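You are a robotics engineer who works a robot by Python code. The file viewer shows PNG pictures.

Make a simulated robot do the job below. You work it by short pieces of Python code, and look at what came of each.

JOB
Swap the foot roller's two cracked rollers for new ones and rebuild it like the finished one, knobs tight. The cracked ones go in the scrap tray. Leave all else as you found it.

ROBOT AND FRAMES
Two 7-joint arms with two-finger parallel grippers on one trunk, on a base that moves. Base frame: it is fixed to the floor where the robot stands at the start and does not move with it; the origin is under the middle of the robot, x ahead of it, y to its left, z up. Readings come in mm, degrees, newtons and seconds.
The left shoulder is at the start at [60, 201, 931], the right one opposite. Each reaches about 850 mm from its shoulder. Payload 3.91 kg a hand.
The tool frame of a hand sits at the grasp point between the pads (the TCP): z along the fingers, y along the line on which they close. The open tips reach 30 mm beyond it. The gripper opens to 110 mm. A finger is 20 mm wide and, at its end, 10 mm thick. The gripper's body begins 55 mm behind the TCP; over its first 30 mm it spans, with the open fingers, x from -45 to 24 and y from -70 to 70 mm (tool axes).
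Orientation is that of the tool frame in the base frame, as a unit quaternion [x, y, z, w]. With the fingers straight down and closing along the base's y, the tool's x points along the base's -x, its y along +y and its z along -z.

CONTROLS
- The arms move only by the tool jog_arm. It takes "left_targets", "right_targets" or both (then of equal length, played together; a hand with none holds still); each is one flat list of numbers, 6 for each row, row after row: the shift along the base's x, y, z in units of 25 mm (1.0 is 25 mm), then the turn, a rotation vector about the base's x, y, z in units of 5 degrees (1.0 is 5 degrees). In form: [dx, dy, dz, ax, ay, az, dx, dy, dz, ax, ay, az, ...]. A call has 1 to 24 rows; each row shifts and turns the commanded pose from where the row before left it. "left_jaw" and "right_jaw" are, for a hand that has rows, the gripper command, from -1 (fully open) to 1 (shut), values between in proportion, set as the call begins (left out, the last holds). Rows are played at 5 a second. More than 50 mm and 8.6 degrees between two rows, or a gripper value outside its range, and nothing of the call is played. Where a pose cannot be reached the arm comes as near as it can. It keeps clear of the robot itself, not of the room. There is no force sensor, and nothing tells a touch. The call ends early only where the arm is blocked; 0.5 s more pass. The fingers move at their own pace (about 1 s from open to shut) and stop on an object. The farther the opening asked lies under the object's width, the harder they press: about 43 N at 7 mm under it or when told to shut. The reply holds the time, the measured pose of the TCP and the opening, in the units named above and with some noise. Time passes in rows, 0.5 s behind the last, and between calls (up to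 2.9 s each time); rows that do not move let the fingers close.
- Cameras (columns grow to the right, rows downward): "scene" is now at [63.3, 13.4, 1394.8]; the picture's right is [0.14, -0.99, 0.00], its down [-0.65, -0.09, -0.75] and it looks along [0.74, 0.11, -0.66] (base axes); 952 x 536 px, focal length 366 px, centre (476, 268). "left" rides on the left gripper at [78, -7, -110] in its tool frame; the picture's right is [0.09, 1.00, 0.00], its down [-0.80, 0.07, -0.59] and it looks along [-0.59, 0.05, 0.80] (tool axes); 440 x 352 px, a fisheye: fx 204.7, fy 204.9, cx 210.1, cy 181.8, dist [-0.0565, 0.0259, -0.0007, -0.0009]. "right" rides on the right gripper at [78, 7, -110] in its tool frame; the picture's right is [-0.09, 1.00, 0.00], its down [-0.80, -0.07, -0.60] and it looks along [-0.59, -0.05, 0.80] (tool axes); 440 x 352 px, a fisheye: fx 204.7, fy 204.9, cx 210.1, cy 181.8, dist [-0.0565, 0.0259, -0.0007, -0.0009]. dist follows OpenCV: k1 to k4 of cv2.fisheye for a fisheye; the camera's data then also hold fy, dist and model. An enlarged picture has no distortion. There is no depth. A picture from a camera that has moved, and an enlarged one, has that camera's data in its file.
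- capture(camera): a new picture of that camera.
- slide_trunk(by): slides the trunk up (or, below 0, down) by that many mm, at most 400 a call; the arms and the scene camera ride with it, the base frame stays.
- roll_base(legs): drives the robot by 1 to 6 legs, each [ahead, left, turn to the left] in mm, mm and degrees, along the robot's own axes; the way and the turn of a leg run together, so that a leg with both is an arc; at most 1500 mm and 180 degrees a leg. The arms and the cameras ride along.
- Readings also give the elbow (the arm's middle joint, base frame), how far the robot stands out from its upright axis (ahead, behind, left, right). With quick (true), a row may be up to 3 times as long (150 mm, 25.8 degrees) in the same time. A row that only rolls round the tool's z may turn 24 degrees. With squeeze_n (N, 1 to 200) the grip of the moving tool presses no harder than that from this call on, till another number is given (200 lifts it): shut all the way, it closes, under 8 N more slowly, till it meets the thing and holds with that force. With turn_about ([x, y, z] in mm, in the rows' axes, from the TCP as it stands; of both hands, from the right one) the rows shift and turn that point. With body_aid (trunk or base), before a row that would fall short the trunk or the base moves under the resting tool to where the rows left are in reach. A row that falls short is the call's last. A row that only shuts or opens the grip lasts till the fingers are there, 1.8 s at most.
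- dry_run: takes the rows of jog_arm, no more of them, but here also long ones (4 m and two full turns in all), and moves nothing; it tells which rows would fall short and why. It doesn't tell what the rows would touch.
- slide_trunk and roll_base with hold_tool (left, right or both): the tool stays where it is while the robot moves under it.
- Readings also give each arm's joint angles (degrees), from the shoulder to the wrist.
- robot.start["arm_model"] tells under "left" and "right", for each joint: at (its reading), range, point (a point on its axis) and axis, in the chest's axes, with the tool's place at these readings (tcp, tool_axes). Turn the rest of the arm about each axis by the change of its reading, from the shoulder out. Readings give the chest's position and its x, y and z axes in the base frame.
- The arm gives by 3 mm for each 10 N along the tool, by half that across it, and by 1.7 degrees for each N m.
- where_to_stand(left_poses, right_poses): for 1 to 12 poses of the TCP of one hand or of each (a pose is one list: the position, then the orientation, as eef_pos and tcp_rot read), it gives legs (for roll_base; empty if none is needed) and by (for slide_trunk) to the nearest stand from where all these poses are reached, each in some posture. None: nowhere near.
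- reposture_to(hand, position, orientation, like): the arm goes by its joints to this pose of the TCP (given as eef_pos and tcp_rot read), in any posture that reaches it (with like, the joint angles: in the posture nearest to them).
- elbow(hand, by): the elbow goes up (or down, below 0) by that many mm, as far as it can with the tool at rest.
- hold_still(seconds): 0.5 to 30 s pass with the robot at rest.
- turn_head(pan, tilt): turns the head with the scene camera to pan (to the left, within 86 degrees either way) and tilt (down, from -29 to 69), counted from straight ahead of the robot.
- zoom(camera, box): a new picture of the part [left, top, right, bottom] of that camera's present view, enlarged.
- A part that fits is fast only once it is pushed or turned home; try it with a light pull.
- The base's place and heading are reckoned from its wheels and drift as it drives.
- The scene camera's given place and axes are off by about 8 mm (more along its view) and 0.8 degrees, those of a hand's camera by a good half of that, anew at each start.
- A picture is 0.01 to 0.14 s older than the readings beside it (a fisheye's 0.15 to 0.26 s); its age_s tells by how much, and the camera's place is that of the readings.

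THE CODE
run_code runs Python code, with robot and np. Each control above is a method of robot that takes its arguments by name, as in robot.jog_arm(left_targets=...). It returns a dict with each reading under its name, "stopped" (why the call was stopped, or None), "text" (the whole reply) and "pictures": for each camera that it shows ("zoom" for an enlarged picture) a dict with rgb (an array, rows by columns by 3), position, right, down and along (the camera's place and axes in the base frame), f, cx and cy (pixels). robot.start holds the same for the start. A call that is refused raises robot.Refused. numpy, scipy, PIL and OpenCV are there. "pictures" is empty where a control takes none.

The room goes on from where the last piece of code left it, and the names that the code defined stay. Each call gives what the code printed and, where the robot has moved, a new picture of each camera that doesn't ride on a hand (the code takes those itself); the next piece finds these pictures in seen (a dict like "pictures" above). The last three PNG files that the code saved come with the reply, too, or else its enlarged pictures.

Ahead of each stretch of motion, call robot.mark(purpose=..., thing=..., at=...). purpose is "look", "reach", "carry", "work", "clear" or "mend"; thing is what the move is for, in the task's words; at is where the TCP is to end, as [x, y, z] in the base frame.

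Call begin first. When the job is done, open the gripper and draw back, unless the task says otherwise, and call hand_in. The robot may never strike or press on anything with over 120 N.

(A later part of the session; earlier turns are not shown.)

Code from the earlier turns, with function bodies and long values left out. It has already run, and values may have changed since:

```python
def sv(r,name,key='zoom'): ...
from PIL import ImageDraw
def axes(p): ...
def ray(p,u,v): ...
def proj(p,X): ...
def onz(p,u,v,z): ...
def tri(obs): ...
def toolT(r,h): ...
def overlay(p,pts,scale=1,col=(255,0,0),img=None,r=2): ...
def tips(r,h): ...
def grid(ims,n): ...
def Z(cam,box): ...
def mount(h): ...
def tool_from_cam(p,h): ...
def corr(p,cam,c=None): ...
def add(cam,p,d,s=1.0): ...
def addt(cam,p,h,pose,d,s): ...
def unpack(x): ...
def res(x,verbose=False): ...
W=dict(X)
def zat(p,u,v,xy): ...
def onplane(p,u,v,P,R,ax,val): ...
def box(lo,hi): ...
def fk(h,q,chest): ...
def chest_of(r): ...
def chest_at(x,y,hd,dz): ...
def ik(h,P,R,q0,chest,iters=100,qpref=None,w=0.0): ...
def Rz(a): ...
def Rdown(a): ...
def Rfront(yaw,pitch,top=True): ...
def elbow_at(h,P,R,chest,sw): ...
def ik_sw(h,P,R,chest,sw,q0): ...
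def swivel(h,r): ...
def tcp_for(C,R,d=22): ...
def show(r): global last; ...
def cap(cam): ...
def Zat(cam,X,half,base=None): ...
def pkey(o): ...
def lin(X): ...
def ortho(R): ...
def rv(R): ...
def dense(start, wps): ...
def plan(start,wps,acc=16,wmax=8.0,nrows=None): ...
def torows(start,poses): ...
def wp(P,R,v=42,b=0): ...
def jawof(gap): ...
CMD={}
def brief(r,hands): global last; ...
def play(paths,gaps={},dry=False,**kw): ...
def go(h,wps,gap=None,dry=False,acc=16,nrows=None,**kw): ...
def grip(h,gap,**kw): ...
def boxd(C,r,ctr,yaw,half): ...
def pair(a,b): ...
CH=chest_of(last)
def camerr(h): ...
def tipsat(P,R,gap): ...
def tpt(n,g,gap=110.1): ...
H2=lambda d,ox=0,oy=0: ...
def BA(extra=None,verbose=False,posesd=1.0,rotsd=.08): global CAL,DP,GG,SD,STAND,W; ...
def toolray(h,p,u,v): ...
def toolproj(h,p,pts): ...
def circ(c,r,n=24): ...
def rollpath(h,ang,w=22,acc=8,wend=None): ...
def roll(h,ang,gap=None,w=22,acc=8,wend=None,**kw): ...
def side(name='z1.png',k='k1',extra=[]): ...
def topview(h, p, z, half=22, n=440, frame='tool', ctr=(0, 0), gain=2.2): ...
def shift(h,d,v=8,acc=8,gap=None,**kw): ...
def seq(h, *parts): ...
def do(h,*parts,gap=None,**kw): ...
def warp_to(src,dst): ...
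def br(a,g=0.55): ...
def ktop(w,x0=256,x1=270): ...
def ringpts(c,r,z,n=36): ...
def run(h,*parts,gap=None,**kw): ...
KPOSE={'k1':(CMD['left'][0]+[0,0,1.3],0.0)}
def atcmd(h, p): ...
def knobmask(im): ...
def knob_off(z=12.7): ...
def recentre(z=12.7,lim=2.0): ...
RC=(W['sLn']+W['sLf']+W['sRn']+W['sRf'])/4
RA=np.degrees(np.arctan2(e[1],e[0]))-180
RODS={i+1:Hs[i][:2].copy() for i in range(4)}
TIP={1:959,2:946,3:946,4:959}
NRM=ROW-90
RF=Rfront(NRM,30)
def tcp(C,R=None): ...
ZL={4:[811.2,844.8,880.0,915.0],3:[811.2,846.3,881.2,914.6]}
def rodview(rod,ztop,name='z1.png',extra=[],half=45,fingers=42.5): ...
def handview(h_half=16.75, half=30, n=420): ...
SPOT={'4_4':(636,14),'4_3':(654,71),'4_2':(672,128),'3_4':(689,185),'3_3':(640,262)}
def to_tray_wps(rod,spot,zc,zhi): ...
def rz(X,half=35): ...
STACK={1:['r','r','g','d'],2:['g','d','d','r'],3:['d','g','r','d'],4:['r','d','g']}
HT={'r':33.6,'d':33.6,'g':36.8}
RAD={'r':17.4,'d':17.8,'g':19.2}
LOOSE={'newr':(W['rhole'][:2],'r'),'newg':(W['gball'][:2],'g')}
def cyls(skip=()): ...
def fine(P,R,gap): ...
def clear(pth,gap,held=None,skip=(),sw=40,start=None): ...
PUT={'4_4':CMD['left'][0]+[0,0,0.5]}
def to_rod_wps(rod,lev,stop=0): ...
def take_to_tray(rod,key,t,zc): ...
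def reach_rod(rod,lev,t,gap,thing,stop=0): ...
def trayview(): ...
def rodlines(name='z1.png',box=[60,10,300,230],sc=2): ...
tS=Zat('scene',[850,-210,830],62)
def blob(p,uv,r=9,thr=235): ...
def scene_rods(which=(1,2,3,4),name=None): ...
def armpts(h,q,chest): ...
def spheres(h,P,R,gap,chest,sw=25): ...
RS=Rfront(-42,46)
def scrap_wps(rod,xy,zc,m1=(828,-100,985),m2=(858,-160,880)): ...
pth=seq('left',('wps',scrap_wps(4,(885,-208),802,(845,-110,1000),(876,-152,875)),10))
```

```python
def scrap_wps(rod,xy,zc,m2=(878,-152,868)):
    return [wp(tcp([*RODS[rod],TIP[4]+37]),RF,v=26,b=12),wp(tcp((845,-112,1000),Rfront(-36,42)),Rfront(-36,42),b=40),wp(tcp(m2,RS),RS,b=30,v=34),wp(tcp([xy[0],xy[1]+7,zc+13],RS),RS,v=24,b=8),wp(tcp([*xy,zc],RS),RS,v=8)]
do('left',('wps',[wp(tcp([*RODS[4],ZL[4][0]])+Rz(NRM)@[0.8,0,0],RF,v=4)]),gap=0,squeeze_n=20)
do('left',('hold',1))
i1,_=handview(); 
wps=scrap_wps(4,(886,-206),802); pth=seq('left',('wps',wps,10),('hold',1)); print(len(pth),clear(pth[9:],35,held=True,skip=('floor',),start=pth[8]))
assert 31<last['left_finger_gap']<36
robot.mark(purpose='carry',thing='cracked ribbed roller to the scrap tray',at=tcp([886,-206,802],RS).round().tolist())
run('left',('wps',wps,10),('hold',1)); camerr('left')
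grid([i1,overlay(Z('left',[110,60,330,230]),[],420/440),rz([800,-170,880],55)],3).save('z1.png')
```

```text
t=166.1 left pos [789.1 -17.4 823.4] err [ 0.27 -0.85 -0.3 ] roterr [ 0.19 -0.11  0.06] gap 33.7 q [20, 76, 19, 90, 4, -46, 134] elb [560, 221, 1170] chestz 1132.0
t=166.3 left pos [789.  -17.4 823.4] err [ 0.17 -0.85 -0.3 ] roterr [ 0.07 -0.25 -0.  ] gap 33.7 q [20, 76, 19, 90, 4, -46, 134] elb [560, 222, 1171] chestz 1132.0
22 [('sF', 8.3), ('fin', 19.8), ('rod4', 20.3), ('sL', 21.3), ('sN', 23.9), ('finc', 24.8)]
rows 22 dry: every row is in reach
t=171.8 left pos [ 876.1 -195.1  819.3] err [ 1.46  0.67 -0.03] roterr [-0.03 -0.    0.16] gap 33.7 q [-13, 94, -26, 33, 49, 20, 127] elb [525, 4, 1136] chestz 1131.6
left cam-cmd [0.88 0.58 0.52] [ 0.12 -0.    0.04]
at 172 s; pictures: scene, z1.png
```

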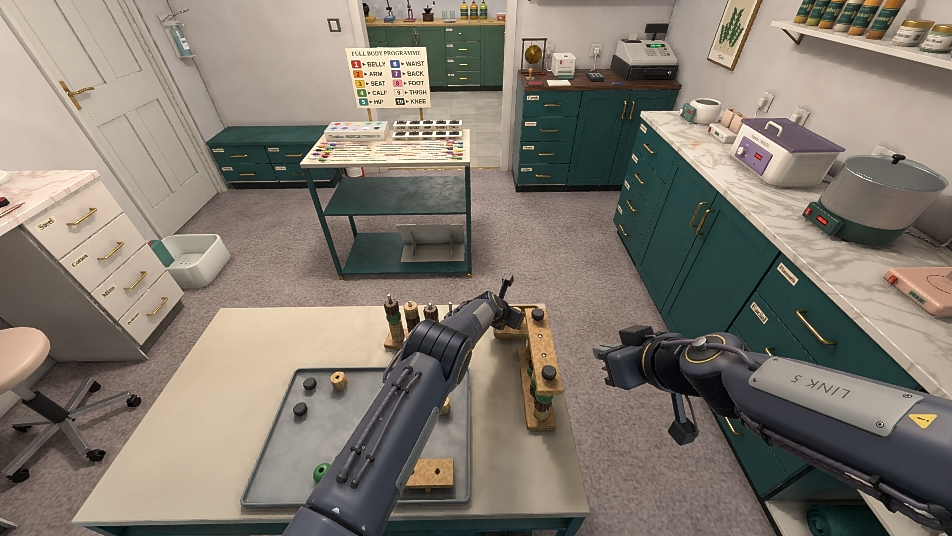

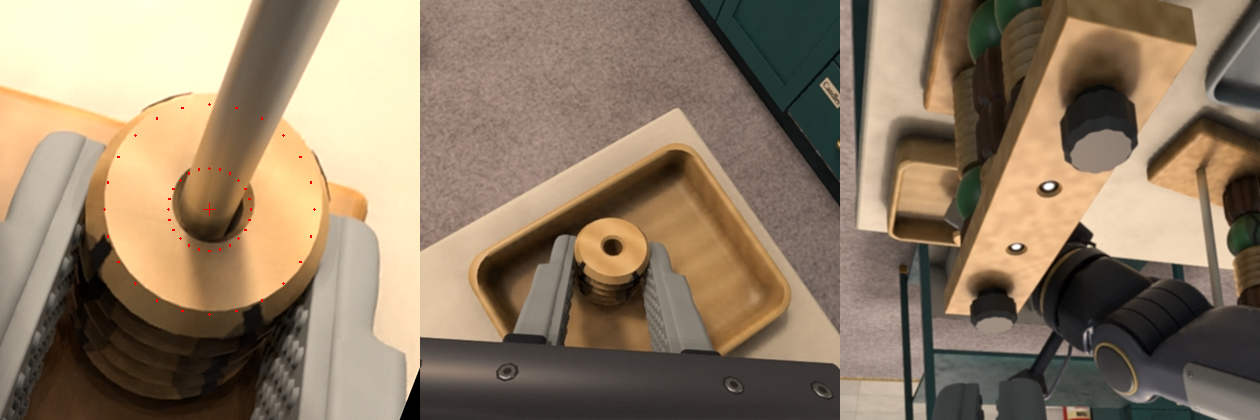

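```python
def from_scrap(xy,zc,m2=(878,-152,868)):
    return [wp(tcp([xy[0],xy[1]+3,zc+18],RS),RS,v=16,b=8),wp(tcp(m2,RS),RS,b=30,v=30),wp(tcp((845,-112,1000),Rfront(-36,42)),Rfront(-36,42),b=40)]
LOOSE['scrap_r']=(np.array([884,-204.]),'r')
G=tcp([*RODS[3],ZL[3][3]])
wps=from_scrap((886,-206),802)+[wp(tcp([775,-5,995]),RF,b=35),wp(G-RF[:,2]*58,RF,b=18),wp(G-RF[:,2]*30,RF,v=20)]
pth=seq('left',('hold',1),('wps',wps,12),('hold',1)); print(len(pth),clear(pth,43,skip=('floor',),sw=0))
robot.mark(purpose='reach',thing='dark roller on top of the third rod',at=G.round().tolist())
run('left',('hold',1),('wps',wps,12),('hold',1),gap=43); camerr('left')
print(scene_rods((1,4)),RODS)
w1=rodview(3,931.2,extra=[overlay(Zat('scene',[850,-210,830],62),[]).crop((200,0,740,540))])
```

```text
17 [('scrap_r', -0.1), ('sF', 6.0), ('2_4@rod', 8.7), ('3_4@rod', 9.5), ('fin', 16.8), ('sL', 18.5)]
rows 17 dry: every row is in reach
t=176.4 left pos [776.7  40.6 942.9] err [-1.23 -0.5   0.8 ] roterr [0.27 0.14 0.21] gap 42.6 q [26, 54, 24, 105, 11, -39, 130] elb [512, 284, 1277] chestz 1131.2
left cam-cmd [1.18 2.29 0.49] [0.3  0.05 0.09]
{1: array([850.39, 127.02]), 4: array([805.11, -22.17])} {1: array([850.71, 127.46]), 2: array([835.76,  77.47]), 3: array([820.95,  27.78]), 4: array([806.27, -21.95])}
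at 176 s; pictures: scene, z1.png
```

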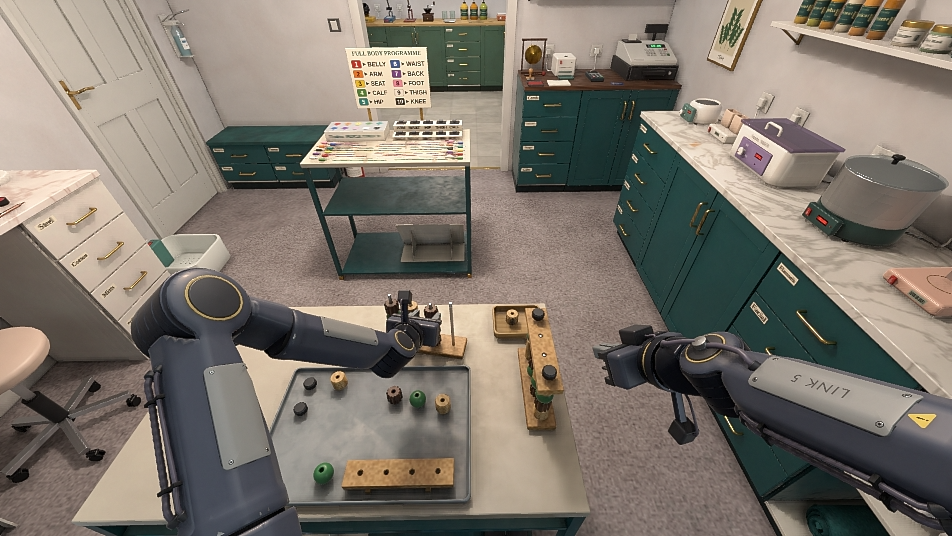

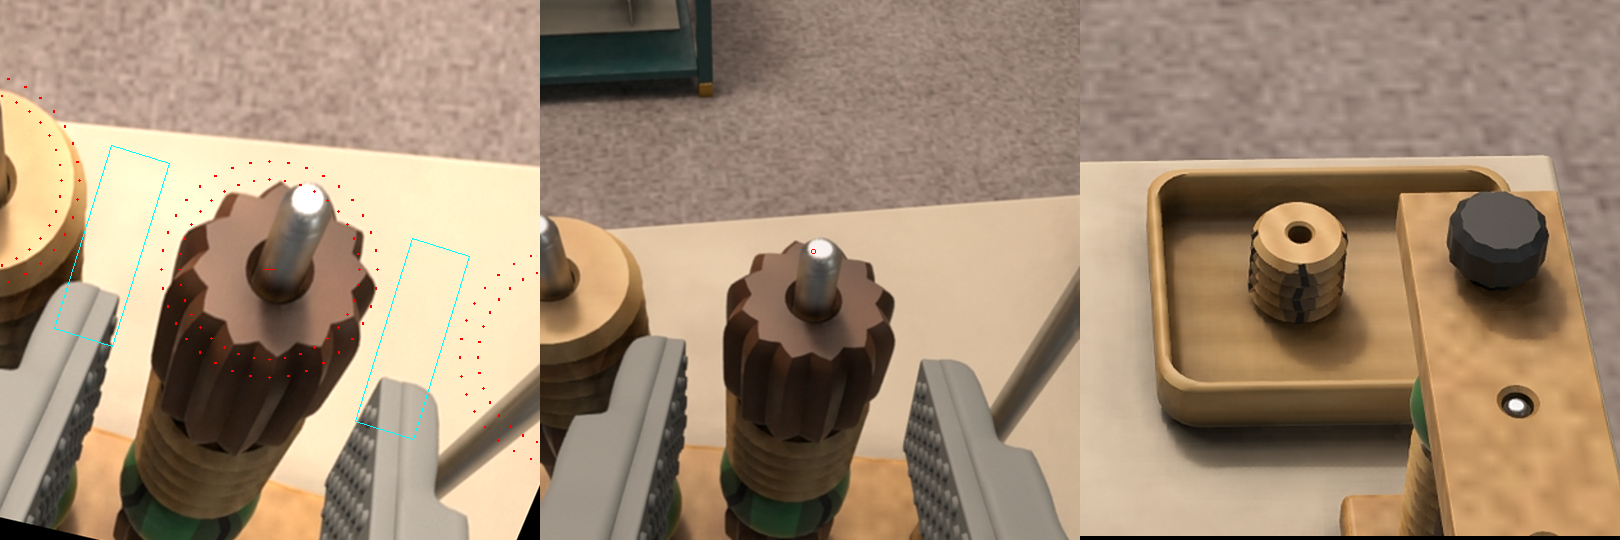

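```python
RODS[3]=RODS[3]+[-0.1,-1.3]; RODS[2]=RODS[2]+[-0.1,-1.0]; LOOSE['scrap_r']=(onz(corr(tS,'scene'),1300-1080+200,233,813.6)[:2],'r'); print(LOOSE['scrap_r'])
do('left',('wps',[wp(tcp([*RODS[3],ZL[3][3]]),RF,v=14)],8))
i1,_=handview()
i2=take_to_tray(3,'3_4','d',798.6)
grid([i1,i2,rz([*SPOT['3_4'],800],30)],3).save('z1.png')
```

```text
(array([ 883.68, -196.61]), 'r')
t=177.7 left pos [802.4  31.9 926.8] err [-0.25 -0.21 -0.3 ] roterr [0.27 0.14 0.21] gap 42.6 q [25, 58, 24, 99, 12, -37, 129] elb [521, 272, 1259] chestz 1131.2
t=178.9 left pos [802.5  32.3 927.1] err [-0.15  0.19  0.  ] roterr [0.25 0.3  0.06] gap 35.4 q [25, 58, 23, 99, 12, -37, 129] elb [523, 271, 1260] chestz 1131.2
16 [('floor', -1.4), ('3_3@rod', 1.4), ('2_4@rod', 6.9), ('2_3@rod', 11.2), ('4_2', 13.4), ('rod4', 18.8)]
rows 16 dry: every row is in reach
t=182.2 left pos [671.2 190.5 812.2] err [ 0.4  -0.14  1.1 ] roterr [0.25 0.04 0.22] gap 35.3 q [59, 65, 22, 114, -31, -48, 139] elb [453, 411, 1173] chestz 1130.8
left cam-cmd [1.37 0.46 2.03] [0.3  0.11 0.09]
at 182 s; pictures: scene, z1.png
```

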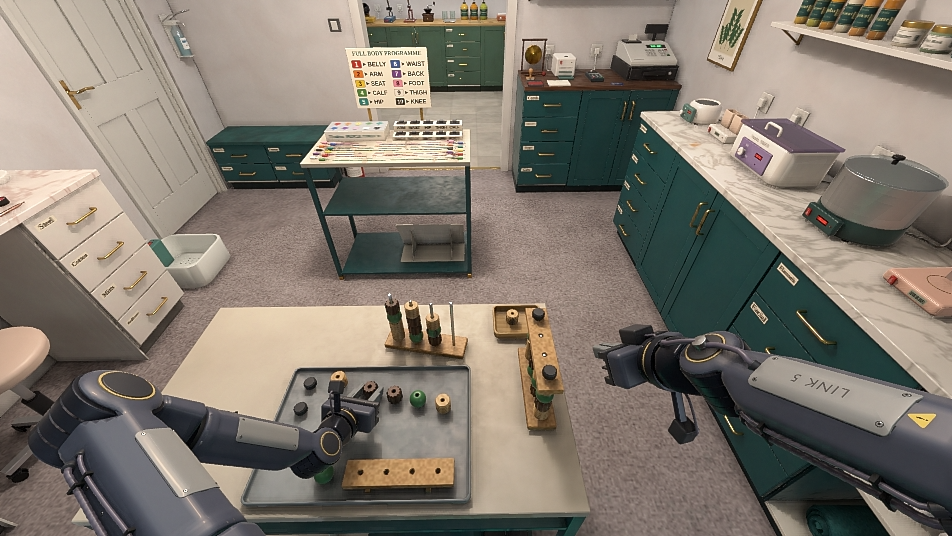

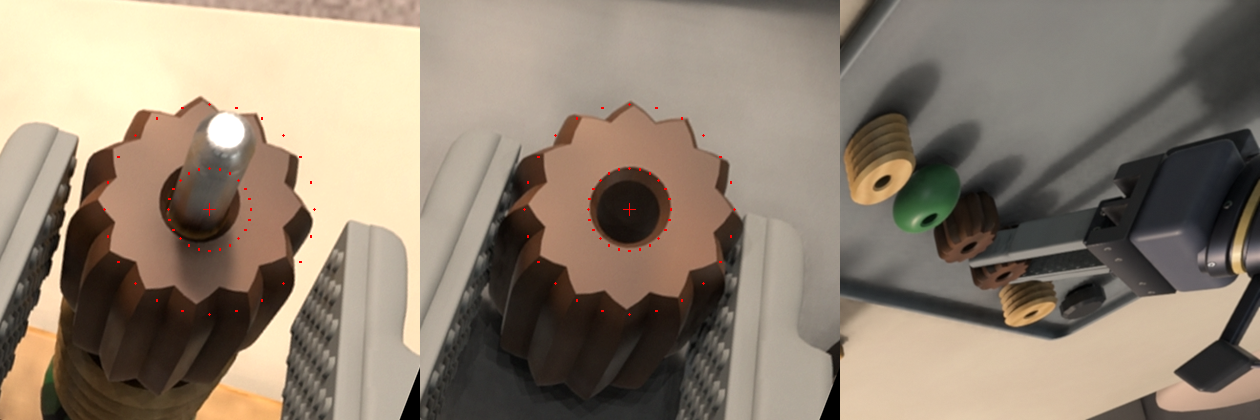

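```python
RODS[3]=RODS[3]+[0.2,0.7]; RODS[2]=RODS[2]+[0.1,0.7]
def reach_rod(rod,lev,t,gap,thing,stop=0):
    wps=to_rod_wps(rod,lev,stop); pth=seq('left',('hold',1),('wps',wps,10)); c=clear(pth,gap); print(len(pth),c)
    assert c[0][1]>1.0
    robot.mark(purpose='reach',thing=thing,at=tcp([*RODS[rod],ZL[rod][lev-1]]).round().tolist())
    run('left',('hold',1),('wps',wps,10),('hold',1),gap=gap); camerr('left')
    i1,_=handview(HT[t]/2); return [i1,overlay(Z('left',[110,40,330,230]),[],420/440)]
ims=reach_rod(3,3,'r',42.5,'ribbed roller on the third rod')
print(scene_rods((1,4)))
grid(ims,2).save('z1.png')
```

```text
13 [('2_3@rod', 3.1), ('3_4', 3.5), ('3_3@rod', 3.9), ('2_4@rod', 4.0), ('floor', 5.2), ('3_2@rod', 7.0)]
rows 14 dry: every row is in reach
t=185.8 left pos [801.9  35.  893. ] err [-0.95  2.19 -0.7 ] roterr [0.16 0.06 0.16] gap 42.1 q [27, 63, 24, 97, 7, -39, 129] elb [533, 275, 1222] chestz 1131.2
left cam-cmd [-0.33  0.94  0.03] [0.17 0.17 0.02]
{1: array([850.32, 126.3 ]), 4: array([804.84, -22.85])}
at 186 s; pictures: scene, z1.png
```

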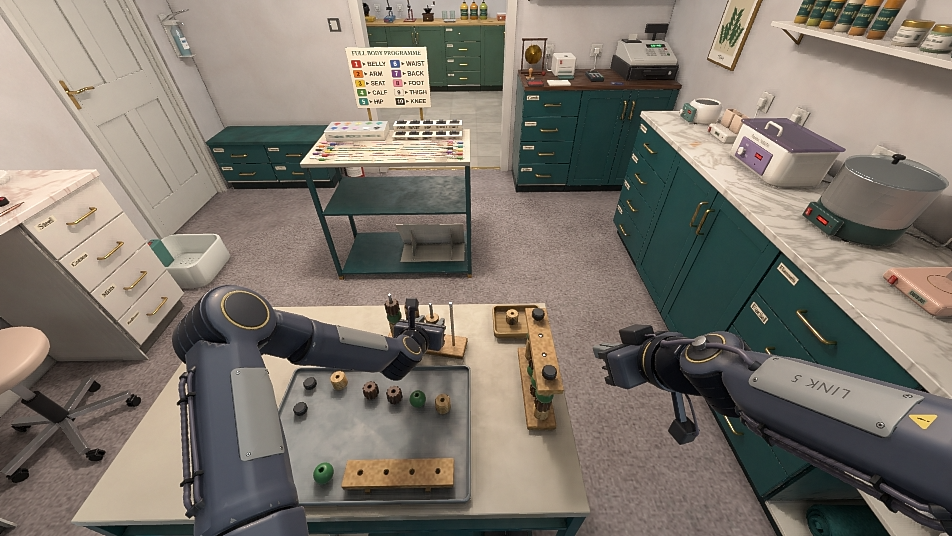

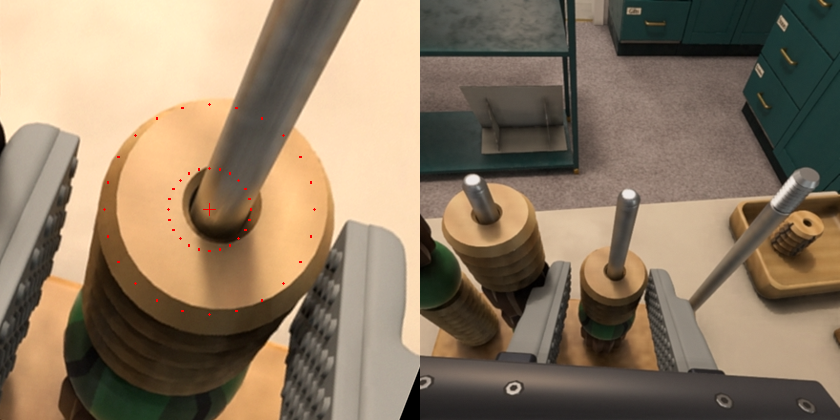

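```python
def take_to_tray(rod,key,t,zc,trim=(0,0)):
    zhi=TIP[rod]+33
    do('left',('shift',[trim[0],trim[1],0],4),('hold',2),gap=0,squeeze_n=20)
    for i in range(3):
        if last['left_finger_gap']>2*RAD[t]+0.6: do('left',('hold',1))
    xy=(CMD['left'][0]+22*RF[:,2])[:2]
    STACK[rod].pop()
    robot.mark(purpose='carry',thing={'r':'ribbed','d':'dark','g':'green'}[t]+' roller to the work tray',at=tcp([*SPOT[key],zc]).round().tolist())
    wps=[wp(tcp([*xy,zhi+4]),RF,v=26,b=12)]+to_tray_wps(rod,SPOT[key],zc,zhi+4)
    pth=seq('left',('wps',wps,10),('hold',1)); c=clear(pth,2*RAD[t],held=True,skip=(f'rod{rod}','floor')); print(len(pth),c); assert c[0][1]>0
    run('left',('wps',wps,10),('hold',1))
    LOOSE[key]=(np.array(SPOT[key]),t); PUT[key]=CMD['left'][0].copy(); camerr('left')
    i,_=handview(HT[t]/2); return i
i2=take_to_tray(3,'3_3','r',798.8,trim=(0,-1.5))
print(scene_rods())
grid([i2,rz([*SPOT['3_3'],800],30)],2).save('z1.png')
```

```text
t=186.9 left pos [801.3  31.9 893.6] err [-1.55  0.59 -0.1 ] roterr [0.21 0.05 0.06] gap 33.9 q [27, 63, 24, 97, 8, -39, 129] elb [534, 271, 1226] chestz 1131.2
19 [('3_2@rod', 1.6), ('newg', 3.4), ('2_4@rod', 8.0), ('2_3@rod', 8.3), ('2_2@rod', 12.6), ('rod4', 18.5)]
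rows 19 dry: every row is in reach
t=190.9 left pos [620.6 268.1 814.2] err [-1.2   0.46  2.9 ] roterr [ 0.09 -0.09  0.  ] gap 33.8 q [76, 62, 23, 116, -51, -42, 146] elb [378, 464, 1184] chestz 1131.3
left cam-cmd [-0.26  1.75  2.05] [ 0.18 -0.19  0.15]
{1: array([850.01, 125.75]), 2: array([834.78,  75.84]), 3: array([819.72,  26.25]), 4: array([804.56, -23.48])}
at 191 s; pictures: scene, z1.png
```

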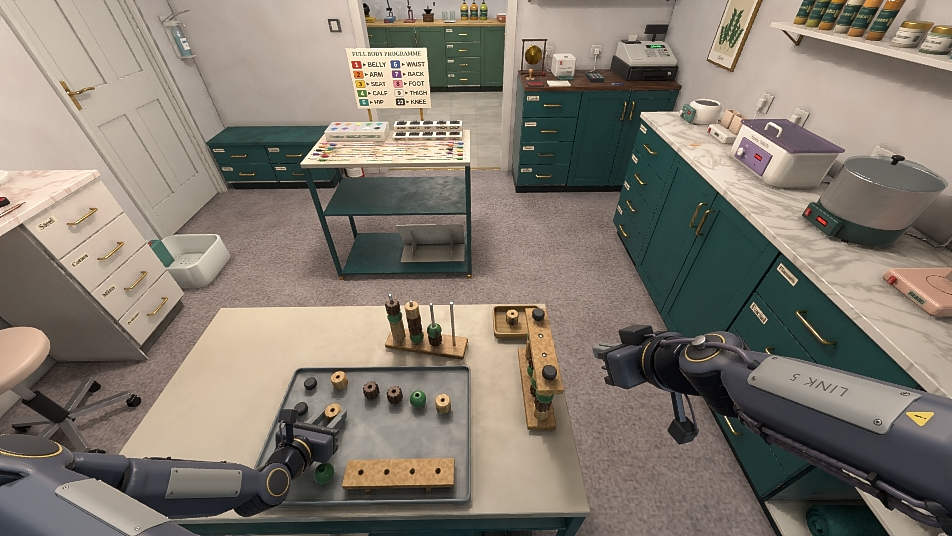

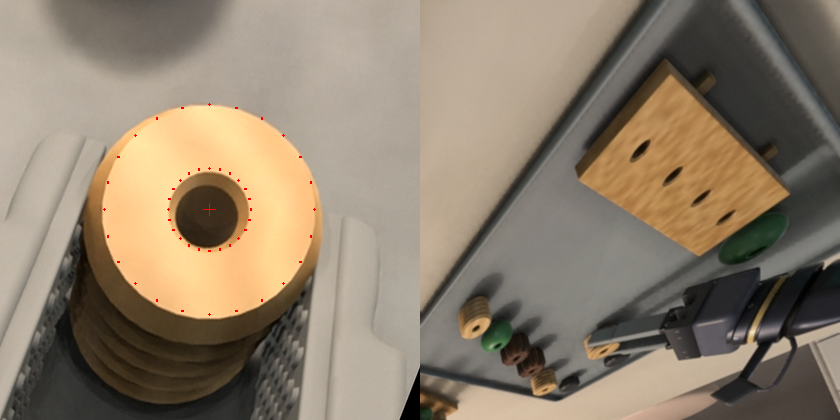

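```python
RODS.update(scene_rods()); RODS[3]=RODS[3]+[0.3,-0.5]
ims=reach_rod(3,2,'g',43.6,'cracked green roller on the third rod')
grid(ims+[trayview()],3).save('z1.png')
```

```text
15 [('3_2@rod', 2.6), ('2_2@rod', 2.6), ('2_3@rod', 3.3), ('newg', 3.4), ('3_3', 4.4), ('floor', 5.4)]
rows 16 dry: every row is in reach
t=194.8 left pos [802.8  33.2 857. ] err [ 0.99  1.83 -1.8 ] roterr [ 0.19 -0.11  0.06] gap 43.8 q [30, 69, 26, 94, 4, -40, 127] elb [540, 280, 1188] chestz 1129.0
left cam-cmd [ 1.86  0.62 -1.41] [ 0.08 -0.08  0.07]
at 195 s; pictures: scene, z1.png
```

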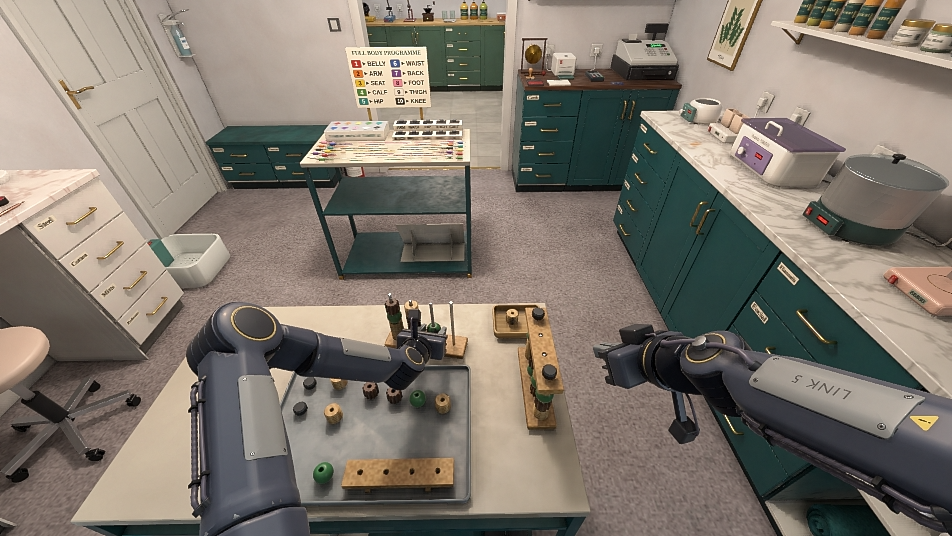

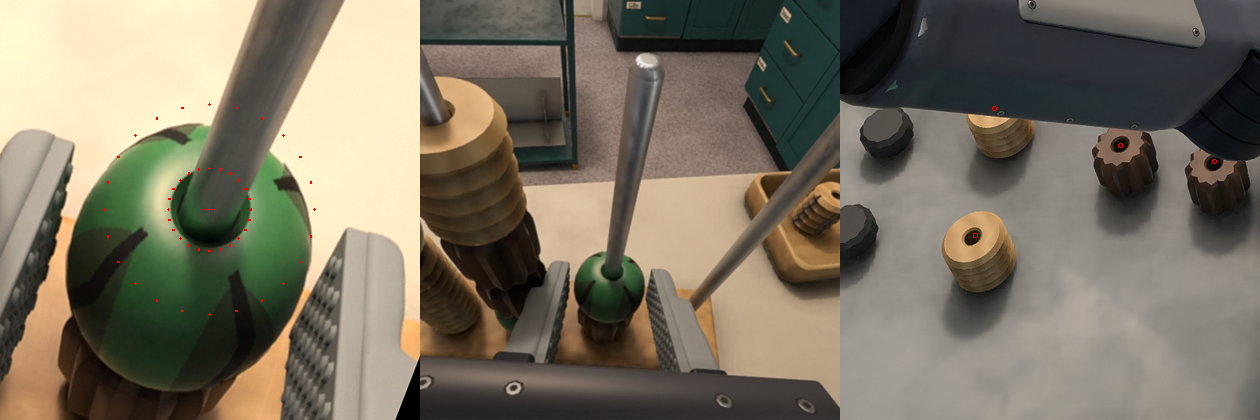

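```python
wv=atcmd('left',Z('left',[270,100,380,180])); print(tri([(corr(tS,'scene'),420,233),(corr(wv,'left'),*proj(corr(wv,'left'),np.r_[LOOSE['scrap_r'][0],814])[0])]))
overlay(corr(wv,'left'),[np.r_[LOOSE['scrap_r'][0],z] for z in (813.6,)]).save('z1.png')
res_=[]
for x in (846,850,854,858):
  for y in (-170,-174,-178,-182):
    if np.hypot(x-883.7,y+196.6)<39.5: continue
    for yaw,pit in [(-42,46),(-45,52),(-40,52),(-45,58),(-40,58)]:
        R=Rfront(yaw,pit); P=tcp([x,y,803],R); c=clear([(P,R)],44,skip=('floor',),start=(P,R)); big=[q for q in c if q[0][0]!='s']; sm=[q for q in c if q[0][0]=='s']
        res_.append((min(sm[0][1],big[0][1]/4),x,y,yaw,pit,round(elbow_at('left',P,R,CH,40)[1]),sm[:3],big[:2]))
for r in sorted(res_,reverse=True)[:5]: print(r)
```

```text
(array([ 883.56, -196.56,  813.94]), array([0.13, 0.13]))
(-1.5, 850, -174, -40, 58, 606, [('sL', -1.5), ('sN', -1.4), ('scrap_r', 16.8)], [('fin', 16.3), ('finc', 22.8)])
(-1.7, 850, -174, -40, 52, 591, [('sL', -1.7), ('sN', -1.6), ('scrap_r', 16.8)], [('finc', 22.7), ('fin', 25.1)])
(-1.7, 850, -174, -45, 58, 609, [('sN', -1.7), ('sL', -0.8), ('scrap_r', 14.5)], [('fin', 21.6), ('finc', 26.3)])
(-2.0, 846, -182, -40, 58, 606, [('sN', -2.0), ('sL', 6.7), ('scrap_r', 10.9)], [('fin', 10.3), ('finc', 14.0)])
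(-2.2, 850, -174, -42, 46, 580, [('sN', -2.2), ('sL', -1.3), ('scrap_r', 15.9)], [('finc', 24.2), ('rod4', 26.2)])
at 195 s; pictures: z1.png
```

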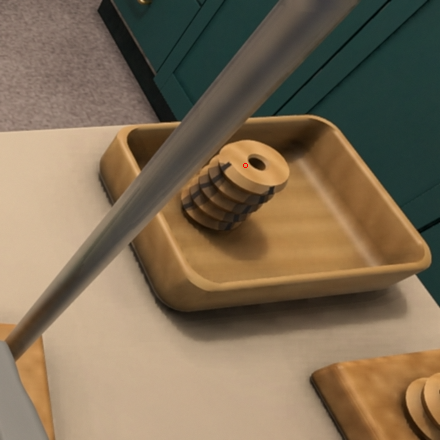

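```python
Xs_,e=tri([(corr(tS,'scene'),420,233),(corr(wv,'left'),257,163)]); print(Xs_,e); LOOSE['scrap_r']=(Xs_[:2],'r')
res_=[]
for z in (808,812,816):
  for x,y in [(849,-176),(852,-174),(846,-182),(850,-180),(855,-176),(843,-196),(845,-190)]:
    for yaw,pit in [(-42,46),(-45,52),(-40,52),(-46,57),(-50,56)]:
        R=Rfront(yaw,pit); P=tcp([x,y,z],R); c=clear([(P,R)],43,skip=('floor',),start=(P,R)); big=[q for q in c if q[0][0]!='s']; sm=[q for q in c if q[0][0]=='s']
        res_.append((z,min(sm[0][1],big[0][1]/4),x,y,yaw,pit,round(np.hypot(x-Xs_[0],y-Xs_[1])),round(elbow_at('left',P,R,CH,40)[1]),sm[:2],big[:2]))
for z in (808,812,816):
    for r in sorted([r for r in res_ if r[0]==z],reverse=True)[:4]: print(r)
```

```text
[ 879.7  -195.54  818.7 ] [0.4 0.4]
(808, 3.4, 855, -176, -50, 56, 31, 612, [('sN', 3.4), ('sL', 4.4)], [('rod4', 15.9), ('fin', 27.6)])
(808, 3.3, 855, -176, -45, 52, 31, 598, [('sL', 3.3), ('sN', 4.1)], [('rod4', 19.3), ('fin', 27.4)])
(808, 3.3, 855, -176, -46, 57, 31, 611, [('sL', 3.3), ('sN', 4.6)], [('fin', 21.1), ('rod4', 25.0)])
(808, 2.4, 850, -180, -40, 52, 34, 592, [('sN', 2.4), ('sL', 6.0)], [('fin', 17.3), ('finc', 18.2)])
(812, 4.8, 855, -176, -46, 57, 31, 610, [('sL', 4.8), ('sN', 5.8)], [('fin', 20.2), ('rod4', 27.1)])
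(812, 4.55, 855, -176, -50, 56, 31, 611, [('sN', 4.8), ('sL', 5.6)], [('rod4', 18.2), ('fin', 26.8)])
(812, 4.4, 855, -176, -45, 52, 31, 597, [('sL', 4.4), ('sN', 6.1)], [('rod4', 21.0), ('fin', 26.1)])
(812, 3.8, 855, -176, -42, 46, 31, 582, [('sL', 3.8), ('sN', 7.0)], [('rod4', 24.7), ('finc', 26.8)])
(816, 5.9, 855, -176, -42, 46, 31, 581, [('sL', 5.9), ('sN', 9.1)], [('rod4', 25.6), ('finc', 26.8)])
(816, 5.7, 855, -176, -45, 52, 31, 596, [('sL', 6.2), ('sN', 8.5)], [('rod4', 22.8), ('fin', 25.3)])
(816, 5.15, 855, -176, -50, 56, 31, 610, [('sN', 6.4), ('sL', 7.3)], [('rod4', 20.6), ('fin', 25.5)])
(816, 5.1, 850, -180, -42, 46, 34, 579, [('sN', 6.0), ('scrap_r', 8.0)], [('finc', 20.4), ('fin', 25.1)])
at 195 s; pictures: none, as the robot has not moved
```

```python
RS=Rfront(-44,50); XB=(854.5,-176.5); ZB=808.5
STACK[3]=['d']
def scrap_wps2(rod,xy,zc):
    return [wp(tcp([*RODS[rod],TIP[4]+37]),RF,v=26,b=12),wp(tcp((845,-112,1005),Rfront(-36,42)),Rfront(-36,42),b=40),wp(tcp((862,-148,875),RS),RS,b=28,v=34),wp(tcp([xy[0],xy[1]+2,zc+20],RS),RS,v=24,b=8),wp(tcp([*xy,zc],RS),RS,v=8)]
wps=scrap_wps2(3,XB,ZB); pth=seq('left',('wps',wps,10),('hold',1)); print(len(pth),clear(pth[8:],37.5,held=True,skip=('floor',),start=pth[7]),pth[7][0])
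for i in range(8,len(pth),2): print(i,(pth[i][0]+22*pth[i][1][:,2]).round(),clear([pth[i]],37.5,held=True,skip=('floor',),start=pth[i])[:3])
```

```text
21 [('scrap_r', -2.6), ('sL', 5.1), ('sN', 5.4), ('rod4', 20.7), ('fin', 21.7), ('finc', 27.4)] [ 809.92   -4.82 1011.94]
8 [ 835.  -53. 1003.] [('rod4', 34.8), ('rod3', 71.6), ('rod2', 102.8)]
10 [ 848. -118.  980.] [('rod4', 51.3), ('fin', 82.2), ('rod3', 88.2)]
12 [ 857. -137.  916.] [('rod4', 29.1), ('fin', 62.4), ('fink', 64.7)]
14 [ 860. -156.  863.] [('rod4', 24.5), ('scrap_r', 32.0), ('fin', 32.1)]
16 [ 855. -173.  831.] [('scrap_r', -0.8), ('sL', 16.0), ('sN', 17.4)]
18 [ 854. -176.  816.] [('scrap_r', -2.3), ('sL', 7.3), ('sN', 8.5)]
20 [ 854. -176.  810.] [('scrap_r', -2.6), ('sL', 5.1), ('sN', 5.4)]
at 195 s; pictures: none, as the robot has not moved
```

```python
def scrap_wps2(rod):
    xy=(CMD['left'][0]+22*RF[:,2])[:2]
    return [wp(tcp([*xy,TIP[4]+37]),RF,v=26,b=12),wp(tcp((845,-112,1005),Rfront(-36,42)),Rfront(-36,42),b=40),wp(tcp((858,-148,875),RS),RS,b=28,v=34),wp(tcp([849.5,-170.5,826],RS),RS,v=24,b=5),wp(tcp([852.5,-174.5,809.5],RS),RS,v=8)]
do('left',('hold',1),gap=0,squeeze_n=20); assert 35<last['left_finger_gap']<39
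wps=scrap_wps2(3); pth=seq('left',('wps',wps,10),('hold',1)); print(len(pth),clear(pth[8:],37.5,held=True,skip=('floor',),start=pth[7]))
robot.mark(purpose='carry',thing='cracked green roller to the scrap tray',at=tcp([852.5,-174.5,809.5],RS).round().tolist())
run('left',('wps',wps,10),('hold',1)); camerr('left')
overlay(Z('left',[110,60,330,230]),[],1.5).save('z1.png')
```

```text
t=195.9 left pos [802.7  33.4 857.2] err [ 0.89  2.03 -1.6 ] roterr [0.21 0.05 0.06] gap 37.0 q [30, 69, 26, 94, 4, -40, 127] elb [540, 280, 1188] chestz 1129.0
21 [('scrap_r', 0.1), ('sL', 4.2), ('sN', 4.6), ('rod4', 19.6), ('fin', 25.5), ('finc', 27.5)]
rows 21 dry: every row is in reach
t=200.4 left pos [ 843.1 -165.1  828.1] err [ 0.77 -0.42  0.25] roterr [ 0.15 -0.13  0.22] gap 37.0 q [-14, 85, -21, 50, 51, 17, 117] elb [527, 22, 1187] chestz 1131.7
left cam-cmd [ 0.33 -0.43 -0.2 ] [ 0.22 -0.    0.16]
at 200 s; pictures: scene, z1.png
```

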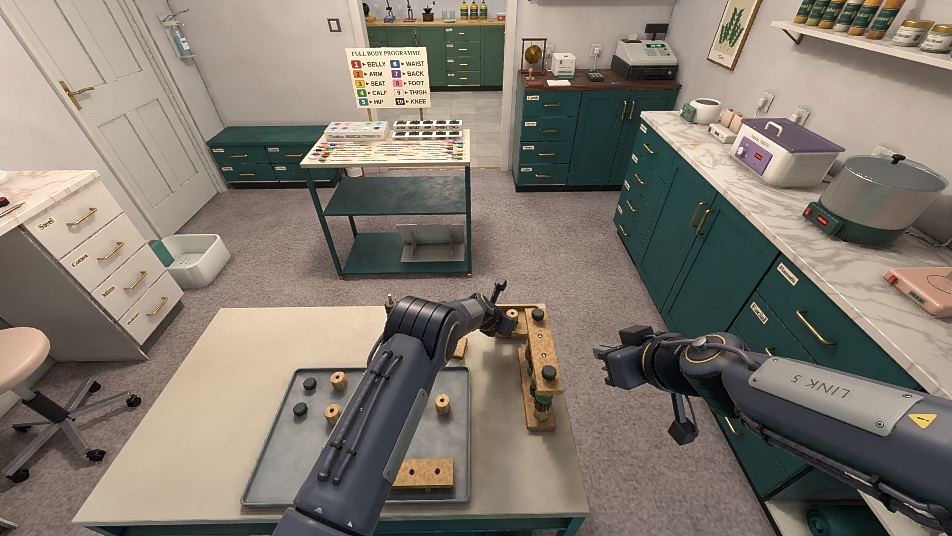

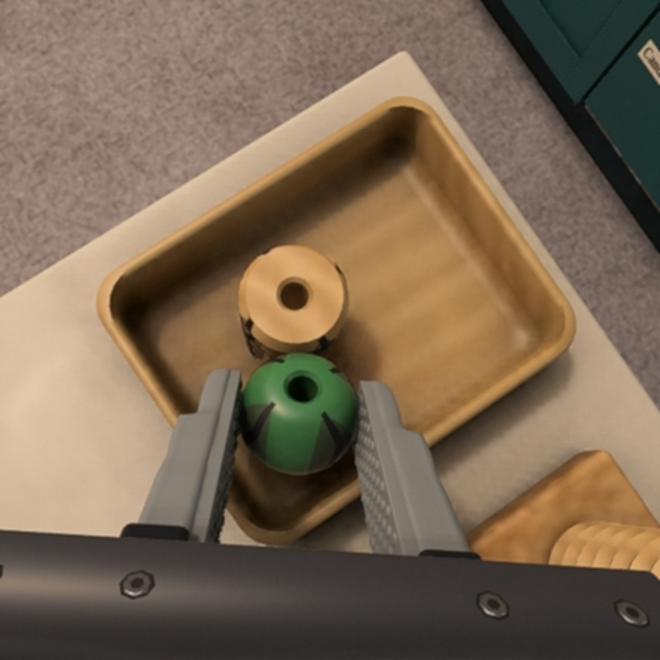

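```python
NG=W['gball'][:2]
for yaw in (-17,-30,-45,-60):
    R=Rfront(yaw,30); P=tcp([*NG,801.3],R)
    print(yaw,clear([(P,R)],48,start=(P,R))[:4])
    for sw in (25,45,65):
        q,d,E=ik_sw('left',P,R,CH,sw,[80,62,23,116,-51,-42,146]); print('   ',sw,round(d),q.round(),E.round())
```

```text
-17 [('newg', 4.8), ('floor', 7.9), ('bar', 8.0), ('3_3', 95.3)]
    25 280 [ 95.  63.  18. 129. -66. -50. 138.] [ 286.  495. 1171.]
    45 280 [112.  71.  34. 129. -63. -33. 126.] [ 192.  500. 1133.]
    65 280 [125.  82.  48. 129. -47. -17. 101.] [ 109.  476. 1080.]
-30 [('newg', 4.8), ('floor', 7.9), ('bar', 8.3), ('3_3', 88.6)]
    25 311 [ 96.  60.  20. 123. -87. -39. 154.] [ 279.  493. 1191.]
    45 311 [113.  68.  38. 123. -97. -21. 156.] [ 189.  499. 1150.]
    65 311 [ 125.   80.   53.  123. -151.   -5. -157.] [ 112.  479. 1092.]
-45 [('newg', 4.8), ('floor', 7.9), ('bar', 10.7), ('3_3', 82.3)]
    25 349 [  94.   58.   21.  115. -116.  -37.  178.] [ 290.  488. 1204.]
    45 349 [ 110.   66.   41.  115. -146.  -24. -159.] [ 206.  500. 1161.]
    65 349 [121.  78.  56. 115. -18.  21.  67.] [ 135.  488. 1100.]
-60 [('newg', 4.8), ('floor', 7.9), ('bar', 15.2), ('3_3', 78.3)]
    25 389 [  89.   57.   21.  107. -139.  -43. -164.] [ 314.  482. 1208.]
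    45 389 [ 104.   65.   41.  107. -169.  -36. -140.] [ 237.  500. 1165.]
    65 389 [ 115.   76.   58.  107.  158.  -38. -113.] [ 171.  496. 1103.]
at 200 s; pictures: none, as the robot has not moved
```

```python
ZG=801.6
wps=[wp(tcp([850,-170,835],RS),RS,v=16,b=8),wp(tcp((858,-148,880),RS),RS,b=25,v=30),wp(tcp((845,-112,1005),Rfront(-36,42)),Rfront(-36,42),b=40),wp(tcp([760,0,1005]),RF,b=60,v=46),wp(tcp([NG[0]+25,NG[1]-20,890]),RF,b=50,v=46),wp(tcp([*NG,ZG+28]),RF,v=30,b=8),wp(tcp([*NG,ZG]),RF,v=12)]
pth=seq('left',('hold',1),('wps',wps,14),('hold',1)); print(len(pth),clear(pth[:5],44,skip=('floor',),sw=0),clear(pth[5:],44,start=pth[4]))
r=play({'left':pth},dry=True)
```

```text
25 [('sL', 1.7), ('sN', 2.8), ('scrap_r', 12.1), ('rod4', 21.0), ('fin', 23.1), ('finc', 27.6)] [('newg', 2.6), ('floor', 8.2), ('bar', 10.0), ('rod4', 18.2), ('fin', 44.4), ('fink', 54.8)]
rows 25 dry: every row is in reach
at 200 s; pictures: scene
```

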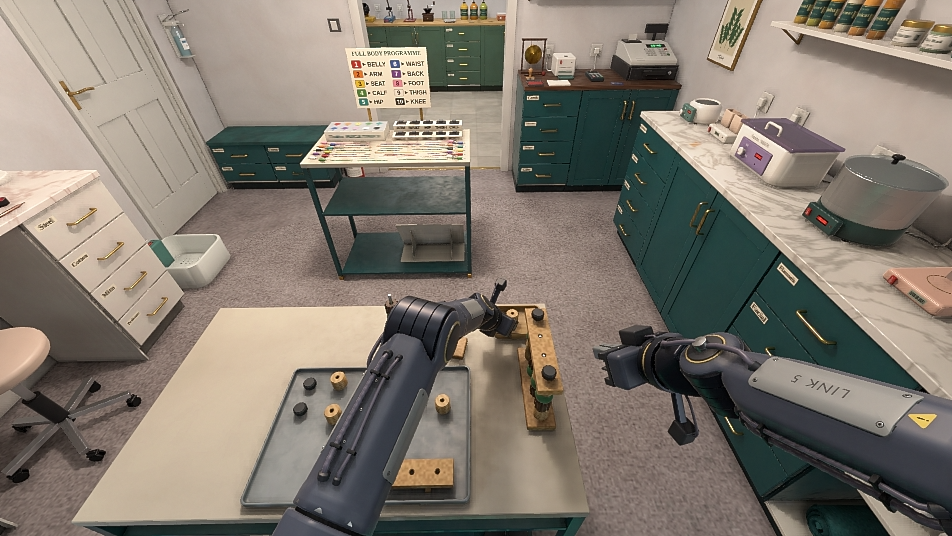

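```python
wps=wps[:5]+[wp(tcp([*NG,ZG+36]),RF,v=26)]
robot.mark(purpose='reach',thing='new green roller',at=tcp([*NG,ZG]).round().tolist())
run('left',('hold',1),('wps',wps,14),('hold',1),gap=43.5); camerr('left')
def looseview(xy,ztop,half=30,n=420):
    b=atcmd('left',cap('left')); u,v=proj(corr(b,'left'),np.r_[xy,ztop])[0]
    w=atcmd('left',Z('left',[u-50,max(v-50,0),u+50,min(v+50,352)]))
    im=topview('left',w,ztop,half=half,n=n,frame='world',ctr=xy,gain=1.3); d=ImageDraw.Draw(im); s=n/(2*half); c=(n-1)/2
    for a in np.linspace(0,2*np.pi,24,endpoint=False): x,y=c+5.9*s*np.cos(a),c+5.9*s*np.sin(a); d.ellipse([x-.8,y-.8,x+.8,y+.8],fill=(255,0,0))
    return im
sr=scene_rods(); print(sr)
grid([looseview(NG,ZG+18.3),overlay(Z('left',[110,60,330,230]),[],420/440),overlay(Zat('scene',[850,-210,830],62),[]).crop((240,80,660,500))],3).save('z1.png')
```

```text
rows 23 dry: every row is in reach
t=205.7 left pos [490.7 265.9 850.7] err [-1.25  0.04  0.6 ] roterr [ 0.28  0.14 -0.04] gap 44.1 q [89, 55, 13, 135, -64, -54, 142] elb [313, 483, 1222] chestz 1131.1
left cam-cmd [ 0.36 -1.23  1.17] [0.3  0.17 0.02]
{1: array([850.01, 125.81]), 2: array([834.76,  75.96]), 3: array([819.68,  26.35]), 4: array([804.47, -23.35])}
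at 206 s; pictures: scene, z1.png
```

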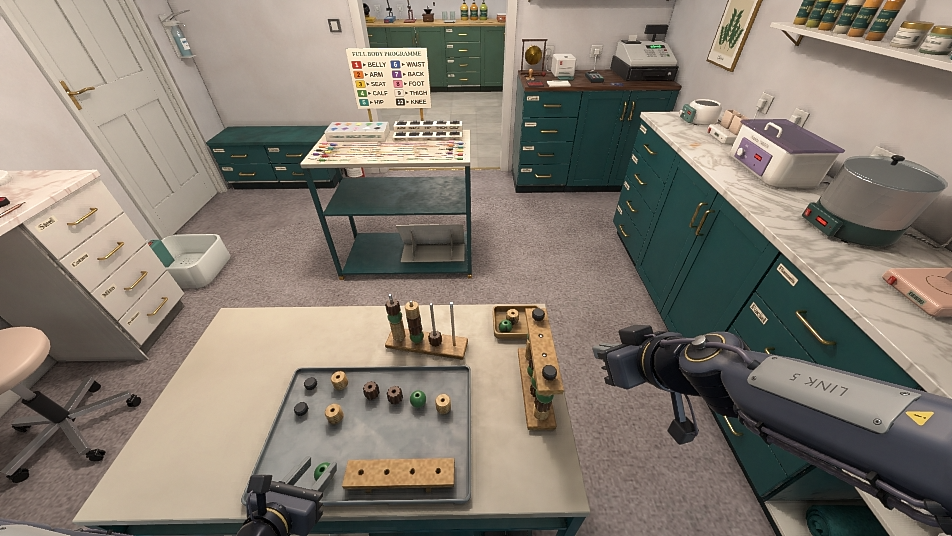

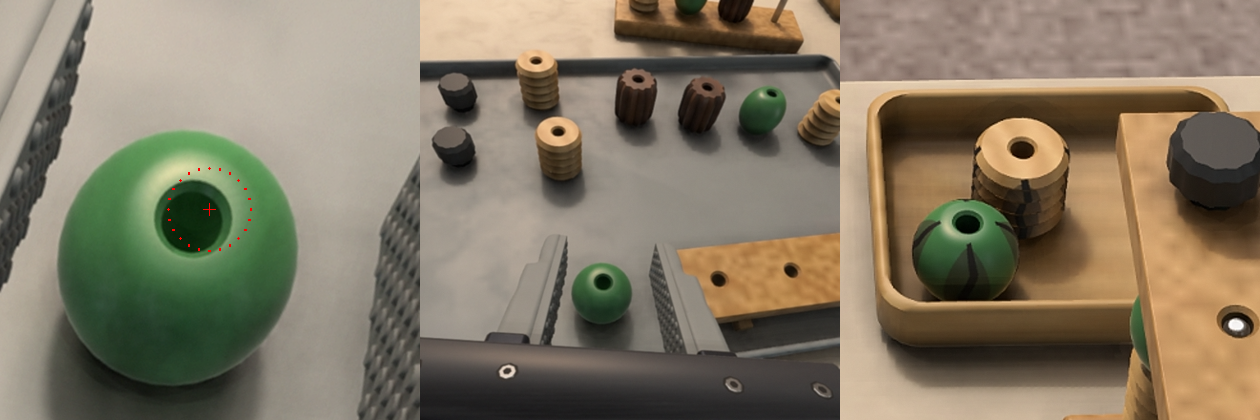

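```python
w=atcmd('left',Z('left',[110,60,330,230])); cw=corr(w,'left')
barh=[np.r_[RC[:2]+Rz(RA+180)[:2,0]*s,806] for s in(78.1,26,-26,-78.1)]
im=overlay(cw,[np.r_[xy,783+HT[k]] for xy,k in LOOSE.values()]+barh+[np.r_[KPOSE[k][0][:2],803.3] for k in KPOSE],2,r=2)
t=Zat('scene',[540,220,810],70); ct=corr(t,'scene')
P,R=CMD['left']
im2=overlay(ct,[np.r_[NG,819.7],barh[0],barh[1],np.r_[SPOT['3_3'],816.6]]+tipsat(P,R,44),880/536,r=2)
grid([im,im2.crop((340,0,1220,880))],2).save('z1.png')
```

```text
at 206 s; pictures: z1.png
```

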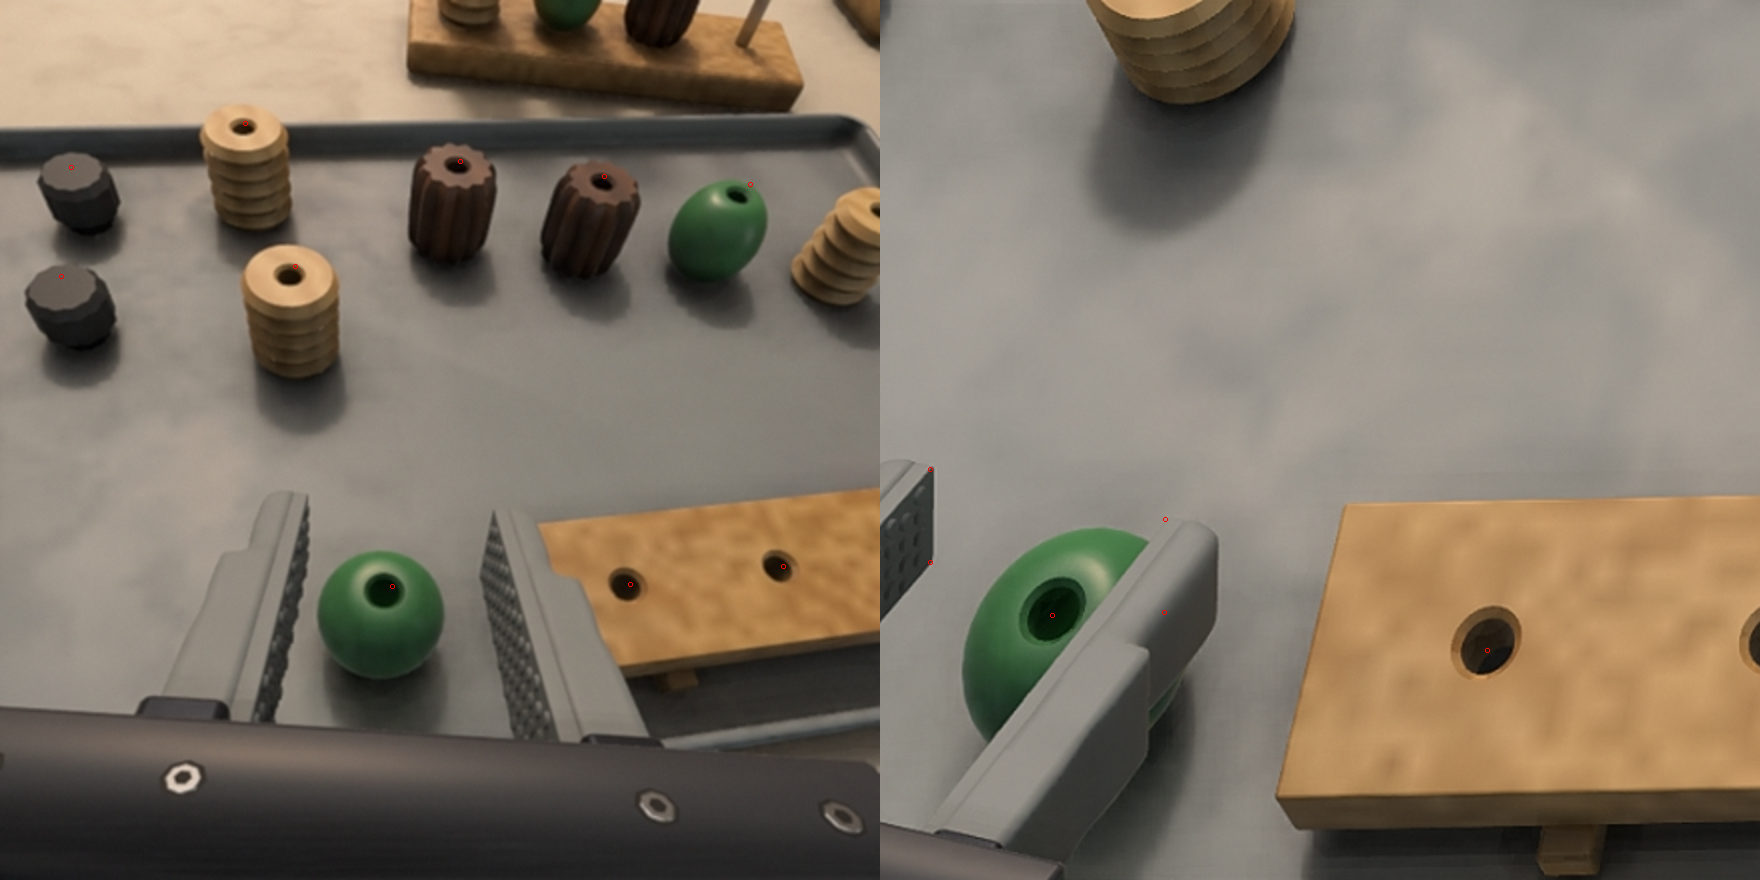

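```python
do('left',('wps',[wp(tcp([NG[0]+0.5,NG[1]+0.3,ZG-0.3]),RF,v=14)],6),('hold',1),gap=49); camerr('left')
i1,_=handview(18.4); i1.save('z1.png')
```

```text
t=207.2 left pos [491.9 267.4 814.5] err [-0.55  1.24  0.7 ] roterr [0.24 0.24 0.05] gap 48.9 q [89, 62, 12, 129, -65, -55, 141] elb [318, 488, 1180] chestz 1131.1
left cam-cmd [0.74 1.58 1.5 ] [ 0.28  0.27 -0.03]
at 207 s; pictures: scene, z1.png
```

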